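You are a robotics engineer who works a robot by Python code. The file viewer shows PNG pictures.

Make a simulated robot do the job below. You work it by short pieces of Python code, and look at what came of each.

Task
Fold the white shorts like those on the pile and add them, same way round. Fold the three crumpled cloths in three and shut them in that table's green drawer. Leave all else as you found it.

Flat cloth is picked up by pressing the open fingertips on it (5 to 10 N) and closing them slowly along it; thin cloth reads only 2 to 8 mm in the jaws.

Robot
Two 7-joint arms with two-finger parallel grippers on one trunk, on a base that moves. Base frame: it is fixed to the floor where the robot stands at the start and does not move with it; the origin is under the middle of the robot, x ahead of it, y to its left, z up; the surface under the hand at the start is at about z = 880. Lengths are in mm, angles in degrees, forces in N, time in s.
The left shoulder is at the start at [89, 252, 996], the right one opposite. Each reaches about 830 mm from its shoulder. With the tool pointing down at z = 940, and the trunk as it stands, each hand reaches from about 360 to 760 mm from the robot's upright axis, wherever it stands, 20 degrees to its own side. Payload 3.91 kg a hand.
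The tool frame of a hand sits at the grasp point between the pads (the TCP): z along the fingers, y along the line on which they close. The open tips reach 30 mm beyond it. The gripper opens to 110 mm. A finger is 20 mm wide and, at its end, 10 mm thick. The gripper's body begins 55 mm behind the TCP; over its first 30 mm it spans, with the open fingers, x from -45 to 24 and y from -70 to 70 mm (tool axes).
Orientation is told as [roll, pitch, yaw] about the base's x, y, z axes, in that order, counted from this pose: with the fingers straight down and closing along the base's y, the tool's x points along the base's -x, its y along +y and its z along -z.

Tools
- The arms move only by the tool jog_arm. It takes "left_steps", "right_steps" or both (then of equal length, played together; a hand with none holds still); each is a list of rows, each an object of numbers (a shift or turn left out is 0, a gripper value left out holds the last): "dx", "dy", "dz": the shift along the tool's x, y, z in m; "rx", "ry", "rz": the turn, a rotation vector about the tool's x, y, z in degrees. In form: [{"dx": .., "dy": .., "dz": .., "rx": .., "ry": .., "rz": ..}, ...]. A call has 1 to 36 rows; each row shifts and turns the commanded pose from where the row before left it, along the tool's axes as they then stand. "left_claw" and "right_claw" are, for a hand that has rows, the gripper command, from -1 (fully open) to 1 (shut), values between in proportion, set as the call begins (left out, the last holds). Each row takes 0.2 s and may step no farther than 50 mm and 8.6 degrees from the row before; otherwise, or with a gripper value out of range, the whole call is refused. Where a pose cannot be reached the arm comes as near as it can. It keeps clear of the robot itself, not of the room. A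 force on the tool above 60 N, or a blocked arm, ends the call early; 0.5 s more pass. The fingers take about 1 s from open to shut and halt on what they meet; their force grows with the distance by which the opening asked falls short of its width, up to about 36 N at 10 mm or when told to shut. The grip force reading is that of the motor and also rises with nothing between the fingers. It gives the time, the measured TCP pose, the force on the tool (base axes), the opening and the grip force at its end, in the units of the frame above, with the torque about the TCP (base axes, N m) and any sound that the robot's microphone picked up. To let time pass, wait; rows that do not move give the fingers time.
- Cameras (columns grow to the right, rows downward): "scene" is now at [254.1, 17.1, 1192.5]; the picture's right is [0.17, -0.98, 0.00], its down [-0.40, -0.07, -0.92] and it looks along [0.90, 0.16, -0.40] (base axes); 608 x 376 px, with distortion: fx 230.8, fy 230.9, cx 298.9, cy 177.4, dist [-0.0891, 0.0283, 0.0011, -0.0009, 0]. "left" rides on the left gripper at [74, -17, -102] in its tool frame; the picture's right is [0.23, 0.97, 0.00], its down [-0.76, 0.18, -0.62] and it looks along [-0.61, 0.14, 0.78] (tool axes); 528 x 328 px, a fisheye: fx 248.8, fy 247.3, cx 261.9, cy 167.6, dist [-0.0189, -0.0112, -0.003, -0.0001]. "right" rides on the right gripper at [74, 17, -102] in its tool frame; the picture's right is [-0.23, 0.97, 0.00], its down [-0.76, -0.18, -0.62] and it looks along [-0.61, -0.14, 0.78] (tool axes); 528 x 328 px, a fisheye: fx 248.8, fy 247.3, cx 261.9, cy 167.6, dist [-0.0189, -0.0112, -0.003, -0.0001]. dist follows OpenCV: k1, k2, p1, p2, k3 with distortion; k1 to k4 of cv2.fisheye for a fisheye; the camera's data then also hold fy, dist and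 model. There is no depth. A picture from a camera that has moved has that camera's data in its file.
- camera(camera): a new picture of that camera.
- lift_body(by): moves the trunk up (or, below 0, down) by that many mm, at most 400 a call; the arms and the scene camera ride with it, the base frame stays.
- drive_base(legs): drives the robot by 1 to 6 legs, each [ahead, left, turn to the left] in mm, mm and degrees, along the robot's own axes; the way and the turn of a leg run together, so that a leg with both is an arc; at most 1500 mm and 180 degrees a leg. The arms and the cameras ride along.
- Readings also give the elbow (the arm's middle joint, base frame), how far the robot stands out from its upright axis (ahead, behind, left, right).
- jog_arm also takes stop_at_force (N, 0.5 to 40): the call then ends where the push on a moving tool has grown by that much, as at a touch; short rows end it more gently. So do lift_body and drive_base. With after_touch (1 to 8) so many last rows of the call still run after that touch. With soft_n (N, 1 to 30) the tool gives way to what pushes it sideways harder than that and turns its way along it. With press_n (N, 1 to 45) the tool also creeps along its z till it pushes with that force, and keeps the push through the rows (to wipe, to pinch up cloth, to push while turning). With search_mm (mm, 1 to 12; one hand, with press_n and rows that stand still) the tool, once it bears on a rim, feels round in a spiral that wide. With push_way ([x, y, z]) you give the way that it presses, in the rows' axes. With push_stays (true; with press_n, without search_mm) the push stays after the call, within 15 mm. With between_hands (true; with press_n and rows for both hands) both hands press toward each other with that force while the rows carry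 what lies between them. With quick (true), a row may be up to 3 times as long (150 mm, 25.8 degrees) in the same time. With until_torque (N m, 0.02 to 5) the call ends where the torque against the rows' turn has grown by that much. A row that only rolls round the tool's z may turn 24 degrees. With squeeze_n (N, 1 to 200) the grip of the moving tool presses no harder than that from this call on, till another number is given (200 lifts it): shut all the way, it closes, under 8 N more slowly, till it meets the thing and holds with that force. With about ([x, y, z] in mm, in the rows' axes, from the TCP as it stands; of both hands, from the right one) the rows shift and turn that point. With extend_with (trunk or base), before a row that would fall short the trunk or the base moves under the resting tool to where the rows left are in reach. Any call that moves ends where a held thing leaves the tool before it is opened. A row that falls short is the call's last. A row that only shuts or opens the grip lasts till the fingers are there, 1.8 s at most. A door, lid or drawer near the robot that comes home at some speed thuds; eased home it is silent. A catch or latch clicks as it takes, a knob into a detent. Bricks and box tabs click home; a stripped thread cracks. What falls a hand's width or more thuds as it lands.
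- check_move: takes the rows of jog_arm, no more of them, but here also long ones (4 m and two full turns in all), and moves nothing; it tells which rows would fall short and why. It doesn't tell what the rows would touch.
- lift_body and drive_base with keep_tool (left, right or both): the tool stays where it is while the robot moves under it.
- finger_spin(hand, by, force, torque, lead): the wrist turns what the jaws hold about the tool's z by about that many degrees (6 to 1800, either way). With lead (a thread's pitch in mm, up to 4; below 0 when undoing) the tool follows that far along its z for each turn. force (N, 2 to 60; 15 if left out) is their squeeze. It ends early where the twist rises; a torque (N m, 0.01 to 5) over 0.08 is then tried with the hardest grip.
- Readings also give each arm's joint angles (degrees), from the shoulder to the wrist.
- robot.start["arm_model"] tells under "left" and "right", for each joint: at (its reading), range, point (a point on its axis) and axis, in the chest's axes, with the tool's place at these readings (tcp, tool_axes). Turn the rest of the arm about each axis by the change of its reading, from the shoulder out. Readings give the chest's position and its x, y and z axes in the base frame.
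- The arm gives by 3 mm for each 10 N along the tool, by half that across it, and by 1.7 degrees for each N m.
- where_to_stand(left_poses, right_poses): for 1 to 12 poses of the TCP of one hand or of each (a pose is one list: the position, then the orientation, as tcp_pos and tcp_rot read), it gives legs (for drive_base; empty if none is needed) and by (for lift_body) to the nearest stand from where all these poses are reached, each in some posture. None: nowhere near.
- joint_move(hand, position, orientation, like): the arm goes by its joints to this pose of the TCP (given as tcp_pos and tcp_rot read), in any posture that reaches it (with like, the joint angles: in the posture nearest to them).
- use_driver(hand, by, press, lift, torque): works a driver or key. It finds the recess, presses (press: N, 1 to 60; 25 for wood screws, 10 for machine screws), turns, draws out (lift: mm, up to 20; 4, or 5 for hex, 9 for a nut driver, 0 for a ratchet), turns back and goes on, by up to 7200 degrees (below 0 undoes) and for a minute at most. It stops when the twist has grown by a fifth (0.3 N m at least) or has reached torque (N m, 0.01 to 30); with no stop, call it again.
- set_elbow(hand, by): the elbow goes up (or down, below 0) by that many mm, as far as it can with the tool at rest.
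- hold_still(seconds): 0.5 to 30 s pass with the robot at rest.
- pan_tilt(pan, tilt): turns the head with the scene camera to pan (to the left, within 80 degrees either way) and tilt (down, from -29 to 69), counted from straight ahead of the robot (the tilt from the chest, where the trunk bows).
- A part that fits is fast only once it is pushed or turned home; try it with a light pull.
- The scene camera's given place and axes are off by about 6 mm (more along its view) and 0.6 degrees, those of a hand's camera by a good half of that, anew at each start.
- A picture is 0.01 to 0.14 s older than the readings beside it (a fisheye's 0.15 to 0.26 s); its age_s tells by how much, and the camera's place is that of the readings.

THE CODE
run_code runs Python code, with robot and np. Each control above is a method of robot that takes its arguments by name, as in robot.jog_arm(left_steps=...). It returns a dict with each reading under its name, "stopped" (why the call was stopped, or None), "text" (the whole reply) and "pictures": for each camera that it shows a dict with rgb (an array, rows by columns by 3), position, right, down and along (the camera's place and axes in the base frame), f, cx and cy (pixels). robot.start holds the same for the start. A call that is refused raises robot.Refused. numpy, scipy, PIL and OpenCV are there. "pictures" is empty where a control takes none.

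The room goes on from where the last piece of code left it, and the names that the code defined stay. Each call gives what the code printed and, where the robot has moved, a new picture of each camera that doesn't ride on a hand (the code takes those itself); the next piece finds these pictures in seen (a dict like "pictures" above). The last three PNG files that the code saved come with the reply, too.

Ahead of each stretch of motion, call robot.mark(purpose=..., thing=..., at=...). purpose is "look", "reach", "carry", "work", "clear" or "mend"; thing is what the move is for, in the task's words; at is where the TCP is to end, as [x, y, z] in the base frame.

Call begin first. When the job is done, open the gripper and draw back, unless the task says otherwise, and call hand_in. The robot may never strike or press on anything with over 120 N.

Request:
begin()

```text
The code runs in /workdir/runs/start0.
time: 0.0
left_tcp_pos: [411.9, 431.6, 910.1]
left_tcp_rot: [0.0, 0.5, 0.0]
left_contact_force: [0.0, 0.0, 0.0]
left_torque: [0.0, 0.0, 0.0]
left_grip_width: 110.0
left_grip_force: 0.1
left_joint angles: [23.9, 106.0, 21.1, 117.1, 108.0, -90.7, 31.7]
left_elbow: [136.9, 569.0, 1090.1]
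right_tcp_pos: [296.8, -0.9, 1010.2]
right_tcp_rot: [0.1, 0.0, 0.0]
right_contact_force: [0.0, 0.0, 0.0]
right_torque: [0.0, 0.0, 0.0]
right_grip_width: 110.0
right_grip_force: 0.0
right_joint angles: [150.1, 11.4, -71.3, 117.3, -58.0, 98.2, -67.8]
right_elbow: [388.1, -289.9, 1139.9]
trunk travel left (down, up): [-255.0, 260.0]
robot x, y, heading: [-1.7, 1.2, 0.1]
stands out: [460.0, 320.0, 640.0, 360.0]
chest position: [72.5, 0.0, 1007.5]
chest axes: [[0.8094, 0.0, -0.5872], [0.0, 1.0, 0.0], [0.5872, 0.0, 0.8094]]
head pan, tilt: [10.0, 23.8]
at 0 s; pictures: scene
```

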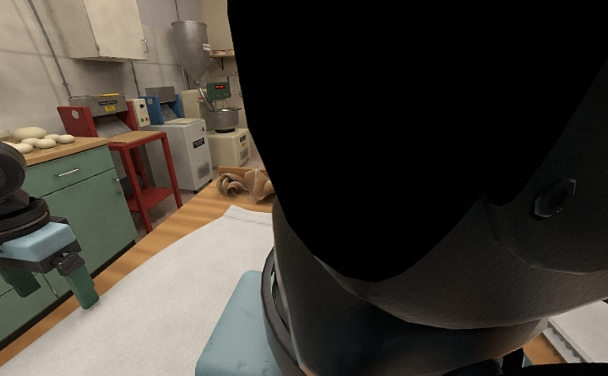

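```python
from PIL import Image
import cv2, json
def save(p,name,s=2):
    im=Image.fromarray(p['rgb']); im=im.resize((im.width*s,im.height*s),Image.LANCZOS); im.save(name)
L=robot.camera(camera='left'); R=robot.camera(camera='right')
print(L['text']); 
pl=L['pictures']['left']; pr=R['pictures']['right']
print({k:v for k,v in pl.items() if k!='rgb'})
print({k:v for k,v in robot.start.items() if k not in('pictures',)})
save(pl,'l.png'); save(pr,'r.png')
```

```text
taken
{'position': array([ 339.5,  414.5, 1012.8]), 'right': array([-0.2256,  0.9742,  0.0023]), 'down': array([0.7669, 0.1761, 0.6171]), 'along': array([ 0.6007,  0.1411, -0.7869]), 'f': 248.8, 'cx': 261.9, 'cy': 167.6, 'fy': 247.3, 'dist': array([-0.0189, -0.0112, -0.003 , -0.0001]), 'model': 'fisheye', 'age_s': 0.202}
{'stopped': None, 'text': 'time: 0.0\nleft_tcp_pos: [411.9, 431.6, 910.1]\nleft_tcp_rot: [0.0, 0.5, 0.0]\nleft_contact_force: [0.0, 0.0, 0.0]\nleft_torque: [0.0, 0.0, 0.0]\nleft_grip_width: 110.0\nleft_grip_force: 0.1\nleft_joint angles: [23.9, 106.0, 21.1, 117.1, 108.0, -90.7, 31.7]\nleft_elbow: [136.9, 569.0, 1090.1]\nright_tcp_pos: [296.8, -0.9, 1010.2]\nright_tcp_rot: [0.1, 0.0, 0.0]\nright_contact_force: [0.0, 0.0, 0.0]\nright_torque: [0.0, 0.0, 0.0]\nright_grip_width: 110.0\nright_grip_force: 0.0\nright_joint angles: [150.1, 11.4, -71.3, 117.3, -58.0, 98.2, -67.8]\nright_elbow: [388.1, -289.9, 1139.9]\ntrunk travel left (down, up): [-255.0, 260.0]\nrobot x, y, heading: [-1.7, 1.2, 0.1]\nstands out: [460.0, 320.0, 640.0, 360.0]\nchest position: [72.5, 0.0, 1007.5]\nchest axes: [[0.8094, 0.0, -0.5872], [0.0, 1.0, 0.0], [0.5872, 0.0, 0.8094]]\nhead pan, tilt: [10.0, 23.8]', 'time': 0.0, 'left_tcp_pos': [411.9, 431.6, 910.1], 'left_tcp_rot': [0.0, 0.5, 0.0], 'left_contact_force': [0.0, 0.0,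 0.0], 'left_torque': [0.0, 0.0, 0.0], 'left_grip_width': 110.0, 'left_grip_force': 0.1, 'left_joint angles': [23.9, 106.0, 21.1, 117.1, 108.0, -90.7, 31.7], 'left_elbow': [136.9, 569.0, 1090.1], 'right_tcp_pos': [296.8, -0.9, 1010.2], 'right_tcp_rot': [0.1, 0.0, 0.0], 'right_contact_force': [0.0, 0.0, 0.0], 'right_torque': [0.0, 0.0, 0.0], 'right_grip_width': 110.0, 'right_grip_force': 0.0, 'right_joint angles': [150.1, 11.4, -71.3, 117.3, -58.0, 98.2, -67.8], 'right_elbow': [388.1, -289.9, 1139.9], 'trunk travel left (down, up)': [-255.0, 260.0], 'robot x, y, heading': [-1.7, 1.2, 0.1], 'stands out': [460.0, 320.0, 640.0, 360.0], 'chest position': [72.5, 0.0, 1007.5], 'chest axes': [[0.8094, 0.0, -0.5872], [0.0, 1.0, 0.0], [0.5872, 0.0, 0.8094]], 'head pan, tilt': [10.0, 23.8], 'arm_model': {'left': {'at': [23.85, 106.03, 21.08, 117.09, 108.03, -90.7, 31.75], 'range': [[-66.0, 170.0], [-23.0, 147.0], [-147.0, 147.0], [2.0, 144.0], [-164.0, 164.0], [-115.0, 115.0], [-172.0, 172.0]], 'point': [[20.0, 182.0, 0.0], [20.0, 252.0, 0.0], [8.9, 348.0, 25.2], [4.2, 568.9, 104.8], [78.5, 541.5, 170.5], [221.8, 431.6, 275.4], [253.7, 431.6, 230.6]], 'axis': [[0.0, -1.0, 0.0], [0.9146, 0.0, 0.4044], [0.1117, -0.9611, -0.2525], [0.6916, 0.2576, -0.6748], [-0.6861, 0.5261, -0.5024], [-0.4285, -0.8504, -0.3053], [-0.5795, -0.0006, 0.815]], 'slides': [False, False, False, False, False, False, False], 'tcp': [331.9, 431.7, 120.6], 'tool_axes': [[-0.815, 0.0, -0.5795], [-0.0003, 1.0, 0.0005], [0.5795, 0.0006, -0.815]]}, 'right': {'at': [150.06, 11.44, -71.3, 117.3, -57.96, 98.21, -67.81], 'range': [[-66.0, 170.0], [-23.0, 147.0], [-147.0, 147.0], [2.0, 144.0], [-164.0, 164.0], [-115.0, 115.0], [-172.0, 172.0]], 'point': [[20.0, -182.0, 0.0], [20.0, -252.0, 0.0], [68.8, -271.8, 84.8], [177.3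, -290.2, 292.3], [149.7, -192.6, 309.3], [68.6, -1.3, 287.9], [100.9, -1.2, 243.3]], 'axis': [[0.0, -1.0, 0.0], [0.8665, 0.0, -0.4992], [0.4892, -0.1983, 0.8493], [-0.8525, -0.3142, 0.4177], [-0.3879, 0.9159, -0.1027], [-0.7493, -0.3783, -0.5436], [0.5867, 0.0017, -0.8098]], 'slides': [False, False, False, False, False, False, False], 'tcp': [180.1, -1.0, 134.0], 'tool_axes': [[-0.8098, -0.0006, -0.5867], [-0.0015, 1.0, 0.0011], [0.5867, 0.0017, -0.8098]]}}}
at 0 s; pictures: l.png, r.png
```

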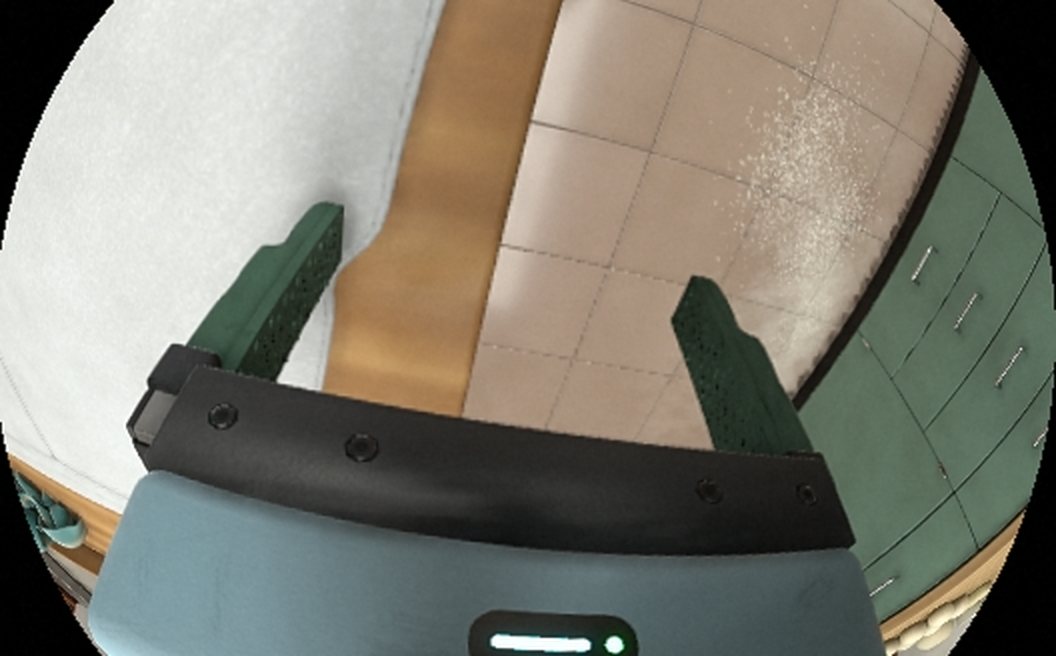

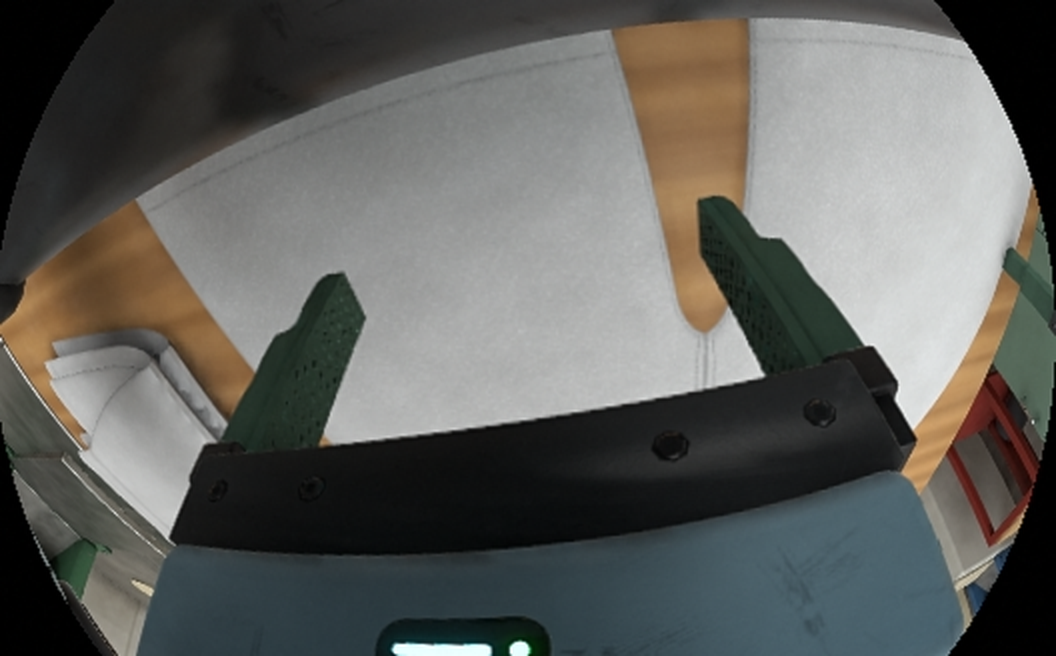

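```python
from scipy.spatial.transform import Rotation as Rot, Slerp
R0=np.diag([-1.,1,-1])
def rmat(rpy): return Rot.from_euler('xyz',rpy,degrees=True).as_matrix()@R0
def rpy_of(M): return Rot.from_matrix(M@R0).as_euler('xyz',degrees=True)
S={'last':robot.start}
def upd(r):
    if 'left_tcp_pos' in r: S['last']=r
    return r
def pose(h):
    r=S['last']; return np.array(r[h+'_tcp_pos'],float), rmat(r[h+'_tcp_rot'])
def rows_from(p0,M0,poses):
    rows=[];p=np.array(p0,float);M=M0
    for q,N in poses:
        d=M.T@(np.array(q,float)-p)/1000.; rv=Rot.from_matrix(M.T@N).as_rotvec(degrees=True)
        rows.append(dict(dx=float(d[0]),dy=float(d[1]),dz=float(d[2]),rx=float(rv[0]),ry=float(rv[1]),rz=float(rv[2])))
        p=np.array(q,float);M=N
    return rows
def asM(o):
    o=np.array(o,float); return o if o.ndim==2 else rmat(o)
def need(p,M,q,N,step,ang):
    return max(1,int(np.ceil(max(np.linalg.norm(np.array(q)-p)/step,np.degrees(Rot.from_matrix(M.T@N).magnitude())/ang))))
def interp(p,M,q,N,n):
    sl=Slerp([0,1],Rot.from_matrix([M,N]))
    return [(p+(np.array(q,float)-p)*(i/n),sl(i/n).as_matrix()) for i in range(1,n+1)]
def plan(left=None,right=None,step=40,ang=8):
    # left/right: lists of (pos, rot or None); equal length when both are given
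    W={h:w for h,w in (('left',left),('right',right)) if w}
    cur={h:pose(h) for h in W}; out={h:[] for h in W}
    K=len(next(iter(W.values())))
    for k in range(K):
        tg={h:(np.array(W[h][k][0],float),cur[h][1] if W[h][k][1] is None else asM(W[h][k][1])) for h in W}
        n=max(need(*cur[h],*tg[h],step,ang) for h in W)
        for h in W:
            out[h]+=interp(*cur[h],*tg[h],n); cur[h]=tg[h]
    return {h+'_steps':rows_from(*pose(h),out[h]) for h in W}
def brief(r):
    s='t=%s stopped=%s base=%s'%(r.get('time'),r.get('stopped'),r.get('robot x, y, heading'))
    for h in('left','right'):
        s+='\n %s %s %s F%s w%s g%s'%(h,r[h+'_tcp_pos'],r[h+'_tcp_rot'],r[h+'_contact_force'],r[h+'_grip_width'],r[h+'_grip_force'])
    ex=[l for l in r['text'].split('\n') if not any(l.startswith(k) for k in('time','left_','right_','trunk travel','robot x','stands out','chest','head pan'))]
    if ex: s+='\n '+' | '.join(ex)
    print(s)
def go(left=None,right=None,step=40,ang=8,quiet=False,**kw):
    a=plan(left,right,step,ang); r=upd(robot.jog_arm(**a,**kw))
    if not quiet: brief(r)
    return r
def chk(left=None,right=None,step=150,ang=30):
    r=robot.check_move(**plan(left,right,step,ang)); print(r['text']); return r
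def cam(c): return robot.camera(camera=c)['pictures'][c]
chk(right=[([330,-340,1060],[0,0,0])])
```

```text
right hand would fall short: row 1, 2, 3 (row 1: the arm would meet the robot's body; short by 73.0 mm and 0.0 degrees; another posture of the arm reaches the last pose; with extend_with the robot looks for a place from which the rows are in reach)
at 0 s; pictures: scene
```

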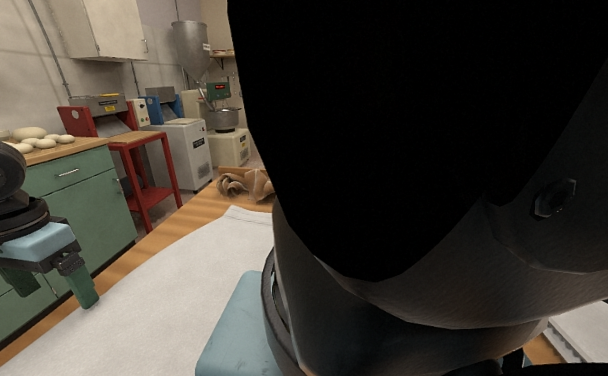

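```python
AM=robot.start['arm_model']
def fk(h,q,r=None,pts=False):
    r=r or S['last']; m=AM[h]
    T=np.eye(4); P=[]
    for i in range(7):
        a=np.array(m['axis'][i]);a=a/np.linalg.norm(a);p=np.array(m['point'][i])
        P.append((T@np.r_[p,1])[:3])
        Rm=Rot.from_rotvec(a*np.radians(q[i]-m['at'][i])).as_matrix()
        Ti=np.eye(4);Ti[:3,:3]=Rm;Ti[:3,3]=p-Rm@p; T=T@Ti
    tcp=(T@np.r_[m['tcp'],1])[:3]; M=T[:3,:3]@np.array(m['tool_axes']).T
    C=np.array(r['chest axes']).T; c=np.array(r['chest position'])
    if pts: return C@tcp+c, C@M, [C@p+c for p in P]
    return C@tcp+c, C@M
for h,q in (('left',AM['left']['at']),('right',AM['right']['at']),('right',AM['left']['at']),('right',[23.9,106,-21.1,117.1,-108,-90.7,-31.7])):
    p,M,P=fk(h,q,pts=True); print(h,p.round(),rpy_of(M).round(1),np.round(P))
for w in ([[400,-100,1010],[400,-340,1010]],[[350,-100,980],[400,-380,980]],[[400,-380,1000]]):
    chk(right=[(x,[0,0,0]) for x in w],step=40)
```

```text
left [412. 432. 910.] [ 0.   0.5 -0. ] [[  89.  182.  996.]
 [  89.  252.  996.]
 [  95.  348. 1023.]
 [ 137.  569. 1090.]
 [ 236.  542. 1099.]
 [ 414.  432. 1100.]
 [ 413.  432. 1045.]]
right [ 2.97e+02 -1.00e+00  1.01e+03] [0.1 0.  0. ] [[ 8.900e+01 -1.820e+02  9.960e+02]
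 [ 8.900e+01 -2.520e+02  9.960e+02]
 [ 1.780e+02 -2.720e+02  1.036e+03]
 [ 3.880e+02 -2.900e+02  1.140e+03]
 [ 3.750e+02 -1.930e+02  1.170e+03]
 [ 2.970e+02 -1.000e+00  1.200e+03]
 [ 2.970e+02 -1.000e+00  1.145e+03]]
right [ 412. -432.  910.] [-0.   0.6 -0. ] [[  89. -182.  996.]
 [  89. -252.  996.]
 [  95. -348. 1023.]
 [ 138. -569. 1090.]
 [ 236. -541. 1099.]
 [ 414. -432. 1100.]
 [ 413. -432. 1045.]]
right [ 438. -396. 1032.] [146.1  21.8  -6.5] [[  89. -182.  996.]
 [  89. -252.  996.]
 [  94. -348. 1023.]
 [ 133. -575. 1069.]
 [ 217. -568. 1011.]
 [ 368. -494.  886.]
 [ 388. -466.  928.]]
every row is in reach
every row is in reach
every row is in reach
at 0 s; pictures: scene
```

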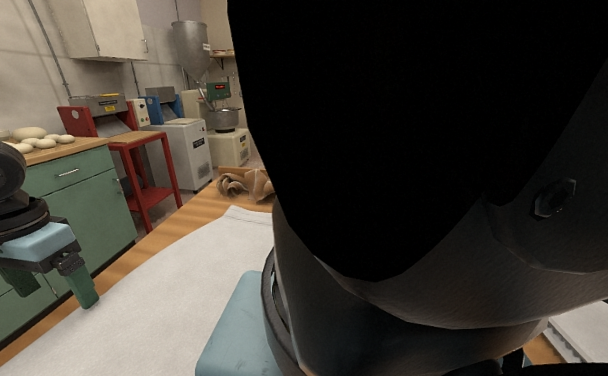

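```python
robot.mark(purpose='look',thing='white shorts and pile',at=[400,-400,1030])
r=go(right=[([400,-400,1030],[0,0,0])])
print(r['right_joint angles'],r['right_elbow'])
r=upd(robot.pan_tilt(pan=0,tilt=45))
print(r['text'])
p=cam('scene'); save(p,'s.png'); print({k:v for k,v in p.items() if k!='rgb'})
pr=cam('right'); save(pr,'r.png')
```

```text
t=2.9 stopped=None base=[-1.7, 1.3, 0.1]
 left [412.0, 431.8, 910.0] [0.0, 0.5, 0.0] F[0.0, 0.1, -0.1] w110.0 g0.0
 right [401.1, -399.8, 1029.1] [0.3, -0.1, 0.1] F[-0.1, 0.3, -0.2] w110.0 g0.1
 right joints allow a turn about the tool's z of: [310.0, -30.0]
[170.0, 73.7, -99.9, 111.2, -65.4, 114.9, -138.0] [180.1, -563.0, 1076.9]
time: 4.1
left_tcp_pos: [411.9, 431.6, 910.1]
left_tcp_rot: [0.0, 0.5, 0.0]
left_contact_force: [0.0, 0.1, -0.1]
left_torque: [-0.01, -0.01, 0.0]
left_grip_width: 110.0
left_grip_force: 0.0
left_joint angles: [23.9, 106.0, 21.1, 117.1, 108.0, -90.7, 31.7]
left_elbow: [136.9, 569.0, 1090.1]
right_tcp_pos: [401.1, -399.5, 1029.1]
right_tcp_rot: [0.2, -0.2, 0.1]
right_contact_force: [-0.1, 0.1, 0.0]
right_torque: [-0.02, -0.01, 0.0]
right_grip_width: 110.0
right_grip_force: 0.1
right_joint angles: [169.9, 73.6, -99.8, 111.3, -65.4, 114.9, -137.9]
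right_elbow: [180.1, -563.0, 1076.9]
trunk travel left (down, up): [-255.0, 260.0]
robot x, y, heading: [-1.8, 1.2, 0.1]
stands out: [460.0, 320.0, 640.0, 630.0]
chest position: [72.5, 0.0, 1007.5]
chest axes: [[0.8095, 0.0, -0.5872], [0.0, 1.0, 0.0], [0.5872, 0.0, 0.8095]]
head pan, tilt: [0.0, 45.0]
{'position': array([ 2.4320e+02, -1.0000e-01,  1.1582e+03]), 'right': array([-7.e-04, -1.e+00,  0.e+00]), 'down': array([-7.073e-01,  5.000e-04, -7.069e-01]), 'along': array([ 7.069e-01, -5.000e-04, -7.073e-01]), 'f': 230.8, 'cx': 298.9, 'cy': 177.4, 'fy': 230.9, 'dist': array([-0.0891,  0.0283,  0.0011, -0.0009,  0.    ]), 'model': 'radial', 'age_s': 0.028}
at 4 s; pictures: scene, s.png, r.png
```

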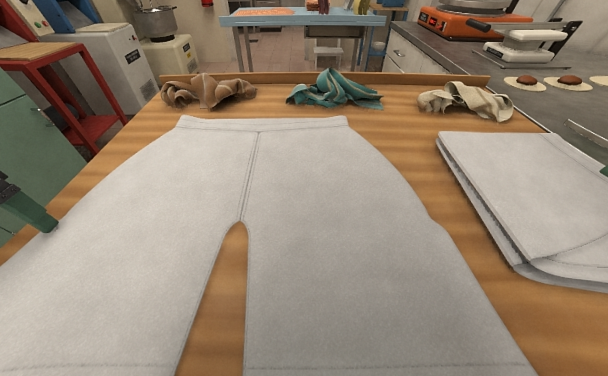

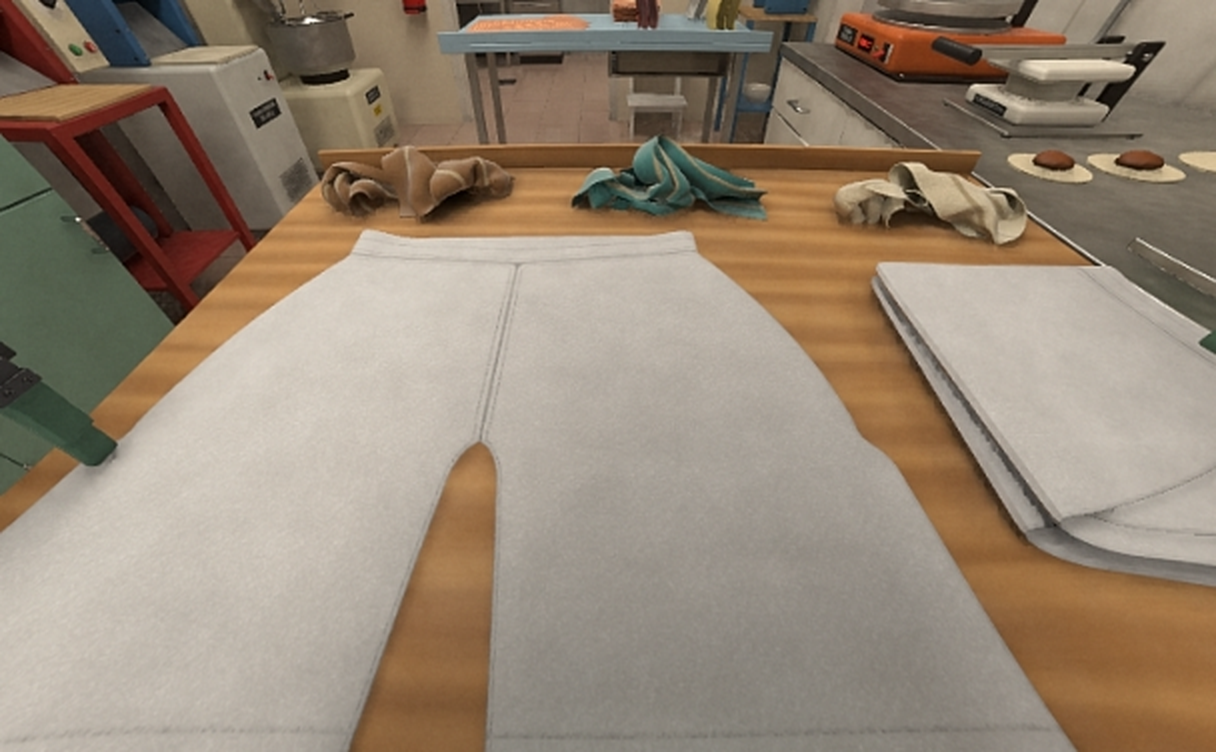

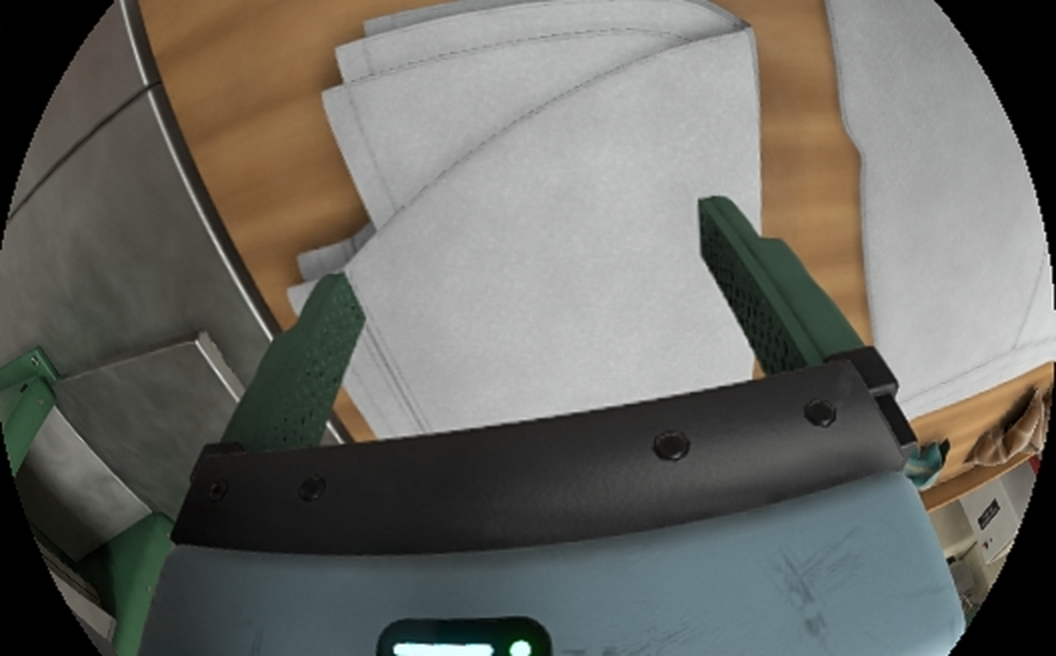

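```python
def project(p,X):
    X=np.asarray(X,float); d=X-p['position']
    x=d@p['right'];y=d@p['down'];z=d@p['along']; k=p['dist']
    if p['model']=='fisheye':
        r=np.hypot(x,y)+1e-9; th=np.arctan2(r,z); t2=th*th
        td=th*(1+k[0]*t2+k[1]*t2**2+k[2]*t2**3+k[3]*t2**4)
        u=p['f']*td*x/r+p['cx']; v=p['fy']*td*y/r+p['cy']; ok=th<1.25
    else:
        zz=np.maximum(z,1e-3); a=x/zz;b=y/zz;r2=a*a+b*b; s=1+k[0]*r2+k[1]*r2**2+k[4]*r2**3
        u=p['f']*(a*s+2*k[2]*a*b+k[3]*(r2+2*a*a))+p['cx']; v=p['fy']*(b*s+k[2]*(r2+2*b*b)+2*k[3]*a*b)+p['cy']; ok=(z>0)&(r2<4)
    return np.where(ok,u,-100),np.where(ok,v,-100)
def ray(p,u,v):
    K=np.array([[p['f'],0,p['cx']],[0,p['fy'],p['cy']],[0,0,1.]])
    pt=np.array([[[u,v]]],float)
    if p['model']=='fisheye': a,b=cv2.fisheye.undistortPoints(pt,K,np.array(p['dist'],float)).ravel()
    else: a,b=cv2.undistortPointsIter(pt,K,np.array(p['dist'],float),None,None,(3,100,1e-9)).ravel()
    d=a*p['right']+b*p['down']+p['along']; return d/np.linalg.norm(d)
def hit(p,u,v,z):
    d=ray(p,u,v); return p['position']+d*(z-p['position'][2])/d[2]
def tri(*obs):
    A=np.zeros((3,3));b=np.zeros(3)
    for p,u,v in obs:
        d=ray(p,u,v);M=np.eye(3)-np.outer(d,d);A+=M;b+=M@p['position']
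    X=np.linalg.solve(A,b)
    return X,[np.linalg.norm(np.cross(X-p['position'],ray(p,u,v))).round(1) for p,u,v in obs]
def ortho(p,z,xr=(150,1050),yr=(-650,600),s=1.0,grid=100,name=None,gain=None):
    xs=xr[1]-np.arange(int((xr[1]-xr[0])*s))/s; ys=yr[1]-np.arange(int((yr[1]-yr[0])*s))/s
    X,Y=np.meshgrid(xs,ys,indexing='ij'); P=np.stack([X,Y,np.full_like(X,z)],-1)
    u,v=project(p,P); im=cv2.remap(p['rgb'],u.astype(np.float32),v.astype(np.float32),cv2.INTER_CUBIC)
    if gain: im=np.clip((im.astype(float)-gain[0])*255/(gain[1]-gain[0]),0,255).astype(np.uint8)
    if grid:
        ov=im.copy()
        for x in range(int(np.ceil(xr[0]/grid))*grid,int(xr[1])+1,grid):
            r=int(round((xr[1]-x)*s)); cv2.line(ov,(0,r),(im.shape[1],r),(0,0,255),1)
        for y in range(int(np.ceil(yr[0]/grid))*grid,int(yr[1])+1,grid):
            c=int(round((yr[1]-y)*s)); cv2.line(ov,(c,0),(c,im.shape[0]),(0,0,255),1)
        im=cv2.addWeighted(im,0.75,ov,0.25,0)
        for x in range(int(np.ceil(xr[0]/grid))*grid,int(xr[1])+1,grid):
            cv2.putText(im,str(x),(2,int((xr[1]-x)*s)-2),0,0.45,(255,0,0),1)
        for y in range(int(np.ceil(yr[0]/grid))*grid,int(yr[1])+1,grid):
            cv2.putText(im,str(y),(int((yr[1]-y)*s)+2,12),0,0.45,(255,0,0),1)
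    if name: Image.fromarray(im).save(name)
    return im
p0=p; pr0=pr
ortho(p0,878,name='o.png'); ortho(pr0,878,name='o2.png');ortho(pl,878,name='o3.png')
# triangulate: notch on right side, pile corner
print(tri((p0,862/2,435/2),(pr0,848/2,130/2)))
print(tri((p0,1056/2,520/2),(pr0,750/2,26/2)))
print(tri((p0,482/2,441/2),(R['pictures']['right'],706/2,332/2)))
```

```text
(array([ 427.77612523, -199.20932312,  875.81148756]), [np.float64(10.1), np.float64(10.1)])
(array([ 353.4257203 , -278.95972441,  902.79857833]), [np.float64(3.4), np.float64(3.4)])
(array([457.23542197,  94.93194856, 845.26410452]), [np.float64(1.0), np.float64(1.0)])
at 4 s; pictures: o.png, o2.png, o3.png
```

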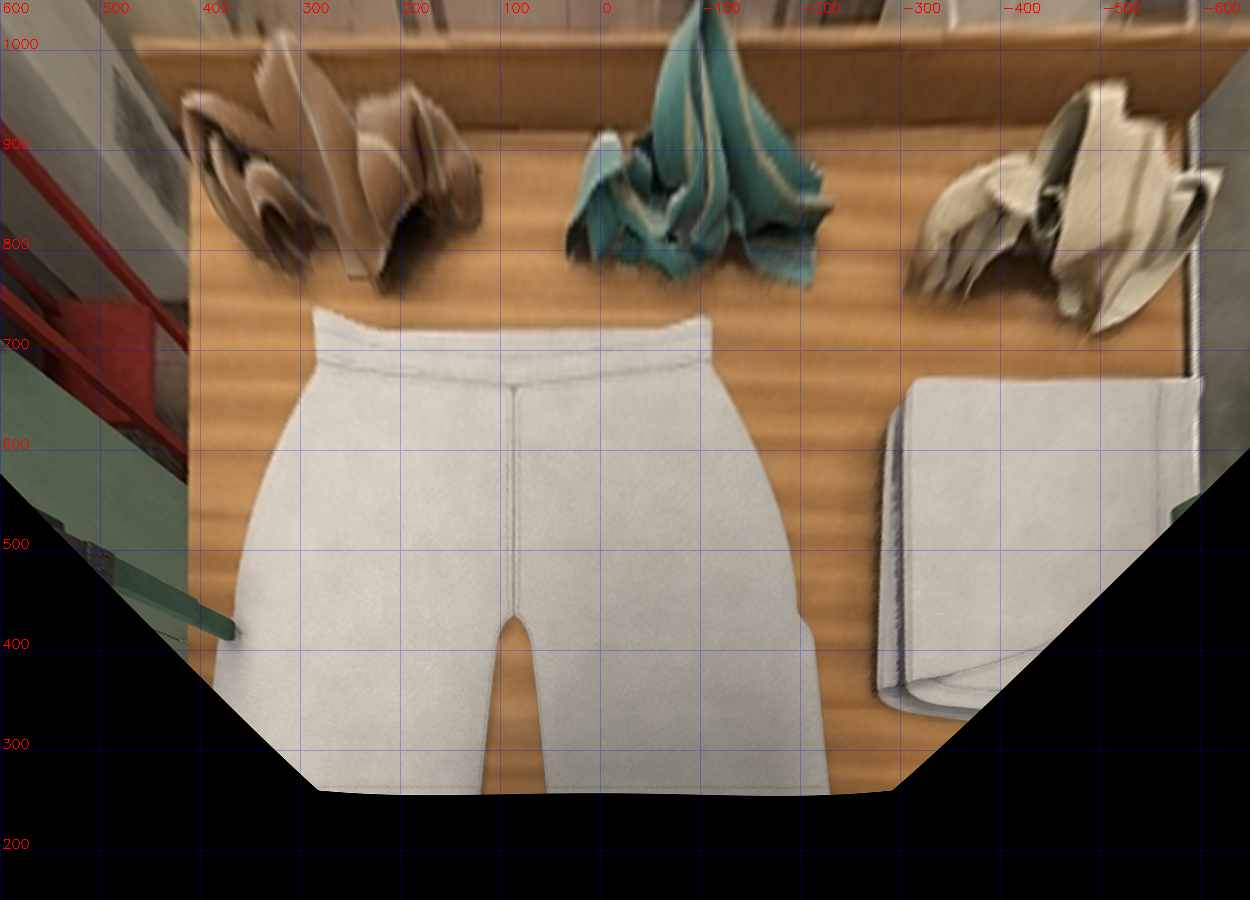

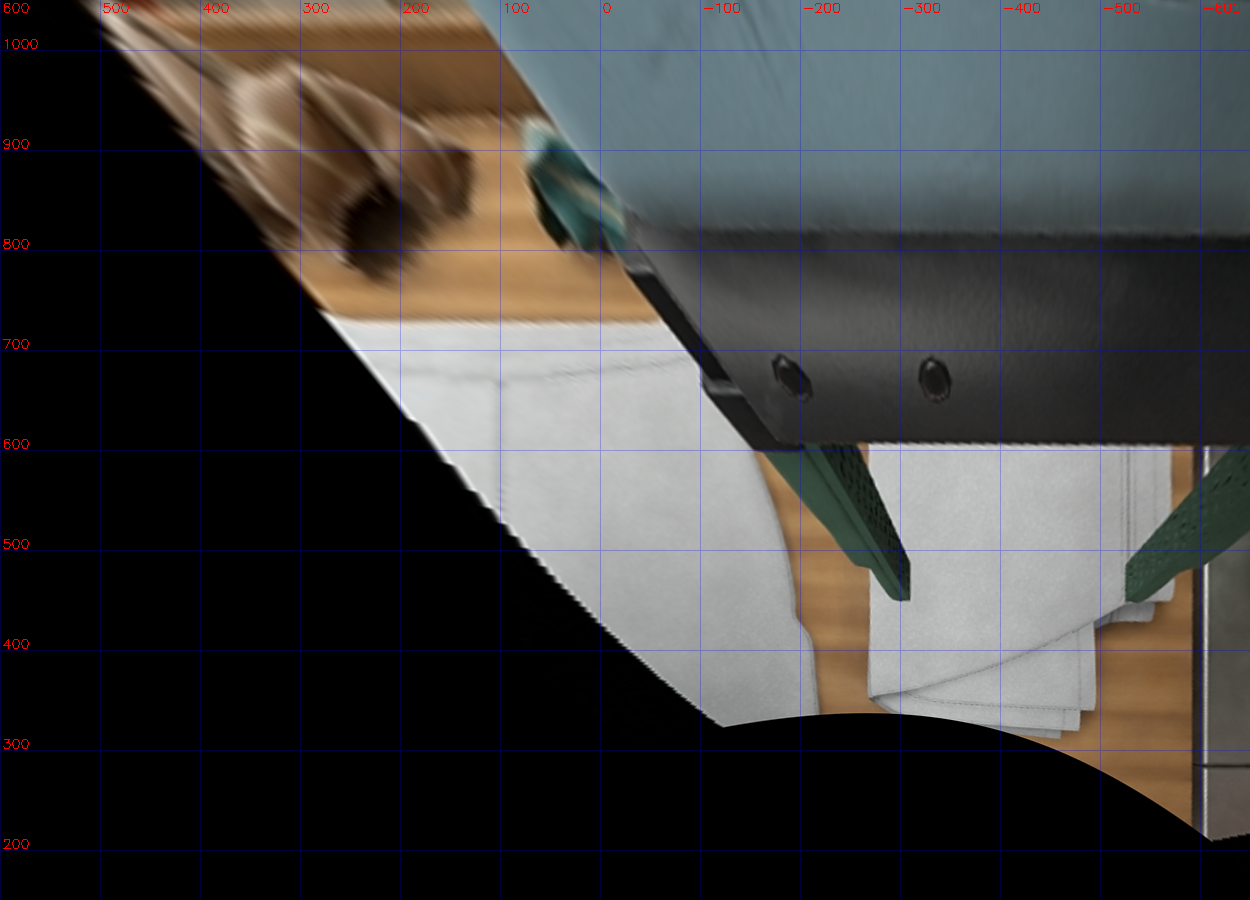

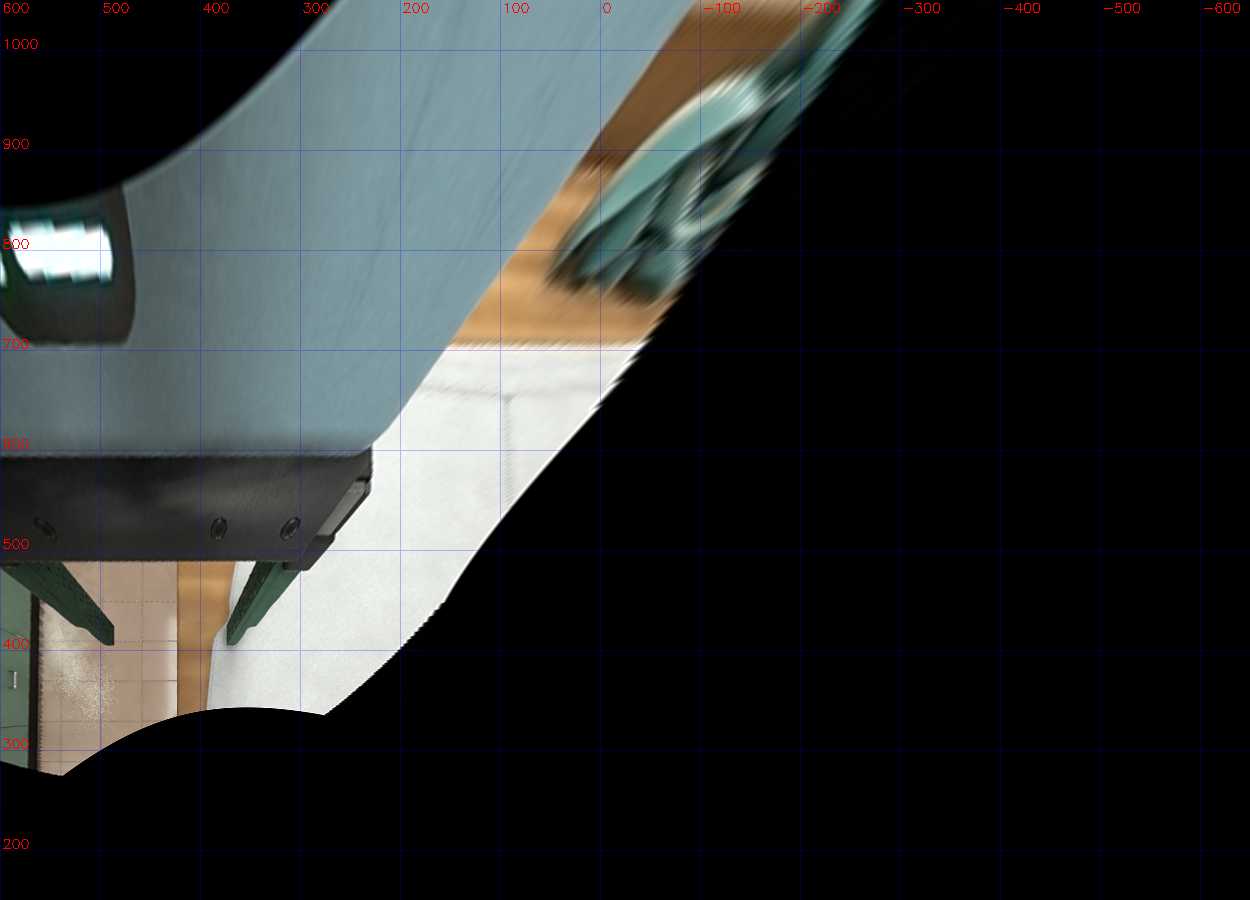

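```python
robot.mark(purpose='look',thing='table, shorts and pile',at=[400,-400,1230])
r=upd(robot.lift_body(by=200)); print(r['text'])
p=cam('scene'); save(p,'s.png'); print({k:v for k,v in p.items() if k!='rgb'})
p1=p
pr1=cam('right'); save(pr1,'r.png')
pl1=cam('left'); save(pl1,'l.png')
```

```text
time: 7.2
left_tcp_pos: [412.5, 432.2, 1109.2]
left_tcp_rot: [0.0, 0.6, 0.1]
left_contact_force: [0.1, 0.0, 0.0]
left_torque: [0.0, 0.01, 0.01]
left_grip_width: 110.0
left_grip_force: 0.0
left_joint angles: [0.2, 118.6, 19.0, 108.5, 115.0, -79.5, 25.8]
left_elbow: [128.9, 540.0, 1345.9]
right_tcp_pos: [401.0, -400.4, 1229.0]
right_tcp_rot: [0.2, -0.1, 0.1]
right_contact_force: [0.1, -0.3, -0.1]
right_torque: [0.04, 0.02, 0.01]
right_grip_width: 110.0
right_grip_force: 0.2
right_joint angles: [144.3, 68.6, -93.0, 103.3, -69.9, 114.7, -141.3]
right_elbow: [169.1, -551.0, 1280.1]
trunk travel left (down, up): [-455.0, 60.0]
robot x, y, heading: [-1.7, 1.2, 0.1]
stands out: [460.0, 280.0, 620.0, 620.0]
chest position: [26.3, 0.2, 1204.2]
chest axes: [[0.9402, 0.0, -0.3407], [0.0, 1.0, 0.0], [0.3407, 0.0, 0.9402]]
head pan, tilt: [0.0, 45.0]
{'position': array([ 166.2,    0. , 1374.3]), 'right': array([-8.e-04, -1.e+00,  0.e+00]), 'down': array([-7.075e-01,  5.000e-04, -7.067e-01]), 'along': array([ 7.067e-01, -6.000e-04, -7.075e-01]), 'f': 230.8, 'cx': 298.9, 'cy': 177.4, 'fy': 230.9, 'dist': array([-0.0891,  0.0283,  0.0011, -0.0009,  0.    ]), 'model': 'radial', 'age_s': 0.025}
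at 7 s; pictures: scene, s.png, r.png, l.png
```

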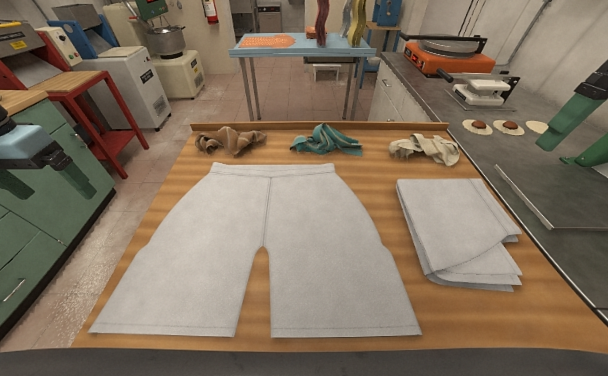

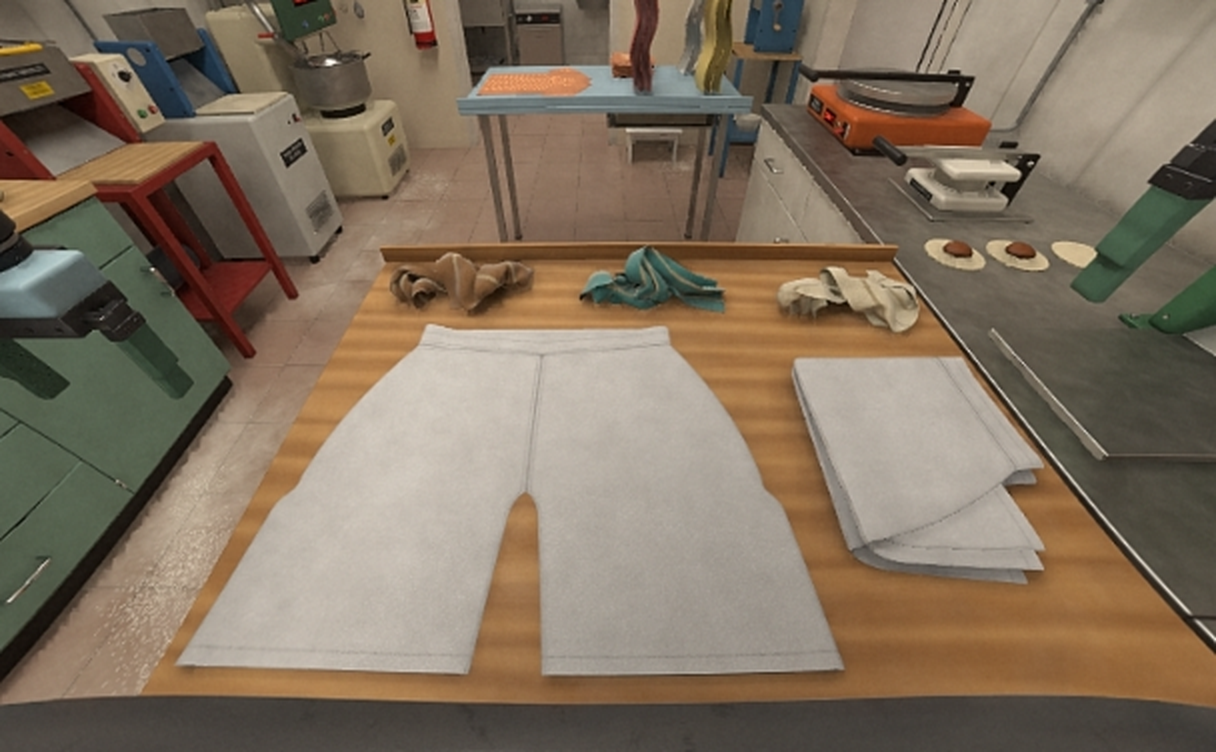

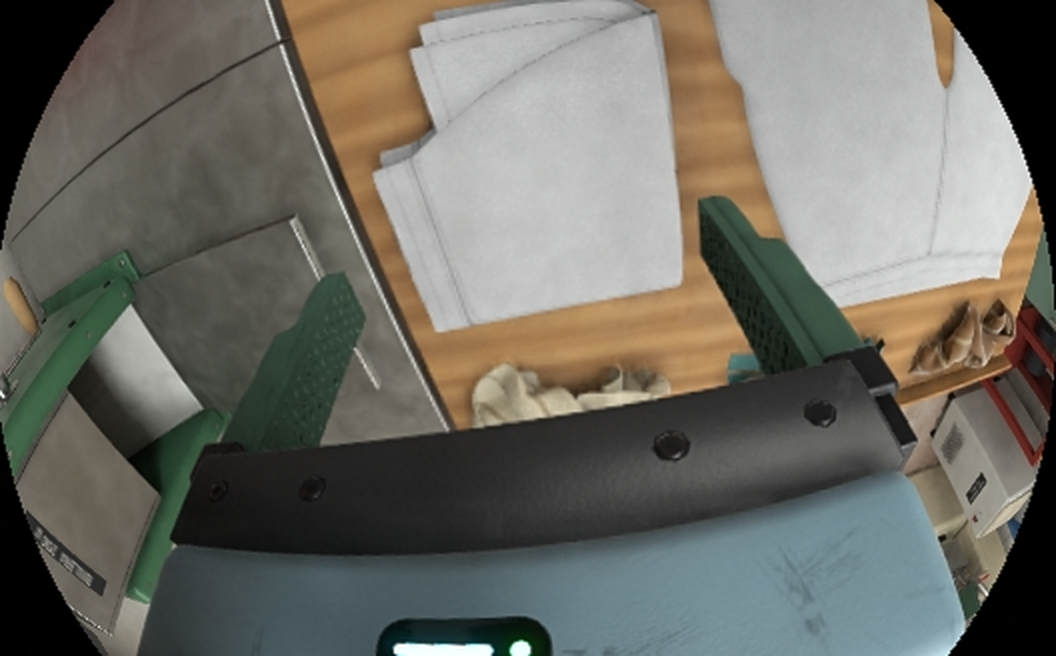

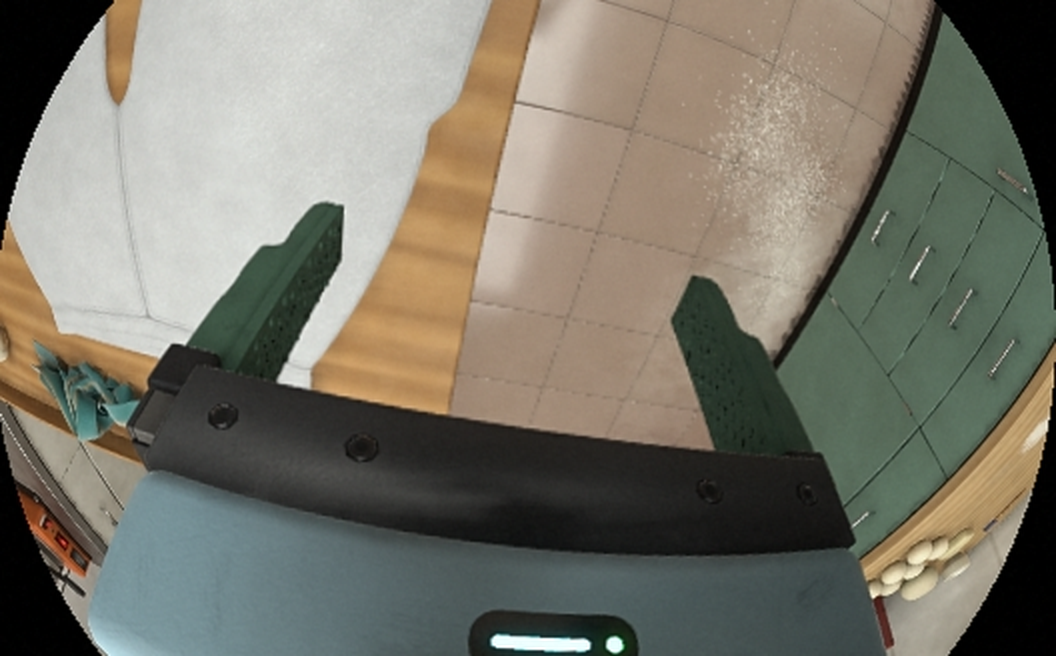

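```python
print('crotch',tri((p0,482/2,441/2),(p1,526/2,491/2),(pr1,946/2,88/2),(pl1,118/2,105/2)))
print('crotch scene only',tri((p0,482/2,441/2),(p1,526/2,491/2)))
print('waist T',tri((p0,517/2,264/2),(p1,543/2,355/2),(pr1,931/2,253/2),(pl1,148/2,317/2)))
print('pile far-left',tri((p0,879/2,263/2),(p1,797/2,358/2),(pr1,681/2,286/2)))
print('pile far-right',tri((p0,1112/2,267/2),(p1,961/2,358/2),(pr1,437/2,331/2)))
print('pile waist near',tri((p1,1043/2,467/2),(pr1,373/2,173/2),(pr0,288/2,288/2)))
print('pile hem near',tri((p1,1044/2,549/2),(pr1,410/2,49/2),(pr0,322/2,91/2)))
print('pile near-left',tri((p1,866/2,543/2),(pr1,656/2,11/2),(pr0,750/2,26/2),(p0,1056/2,520/2)))
ortho(p1,875,name='o.png'); 
ortho(pr1,895,xr=(250,750),yr=(-650,-150),s=2,name='o2.png',gain=(60,230));ortho(p1,895,xr=(250,750),yr=(-650,-150),s=2,name='o3.png',gain=(60,230))
```

```text
crotch (array([430.57554197,  86.15552154, 883.65403216]), [np.float64(3.7), np.float64(2.7), np.float64(5.0), np.float64(4.1)])
crotch scene only (array([435.94770054,  84.79909518, 875.89409094]), [np.float64(0.2), np.float64(0.2)])
waist T (array([655.8265706 ,  87.3129788 , 884.98268948]), [np.float64(3.4), np.float64(5.5), np.float64(8.2), np.float64(4.0)])
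pile far-left (array([ 626.83351004, -285.2892708 ,  907.96294493]), [np.float64(2.2), np.float64(2.9), np.float64(3.2)])
pile far-right (array([ 634.14073971, -552.1819741 ,  900.44939762]), [np.float64(0.3), np.float64(0.8), np.float64(0.6)])
pile waist near (array([ 442.64028879, -552.98332612,  898.44634803]), [np.float64(2.8), np.float64(0.5), np.float64(2.4)])
pile hem near (array([ 341.33302448, -481.38828882,  901.60436804]), [np.float64(4.1), np.float64(1.7), np.float64(2.5)])
pile near-left (array([ 352.57267071, -278.49766311,  906.29412577]), [np.float64(3.3), np.float64(3.2), np.float64(3.9), np.float64(4.1)])
at 7 s; pictures: o.png, o2.png, o3.png
```

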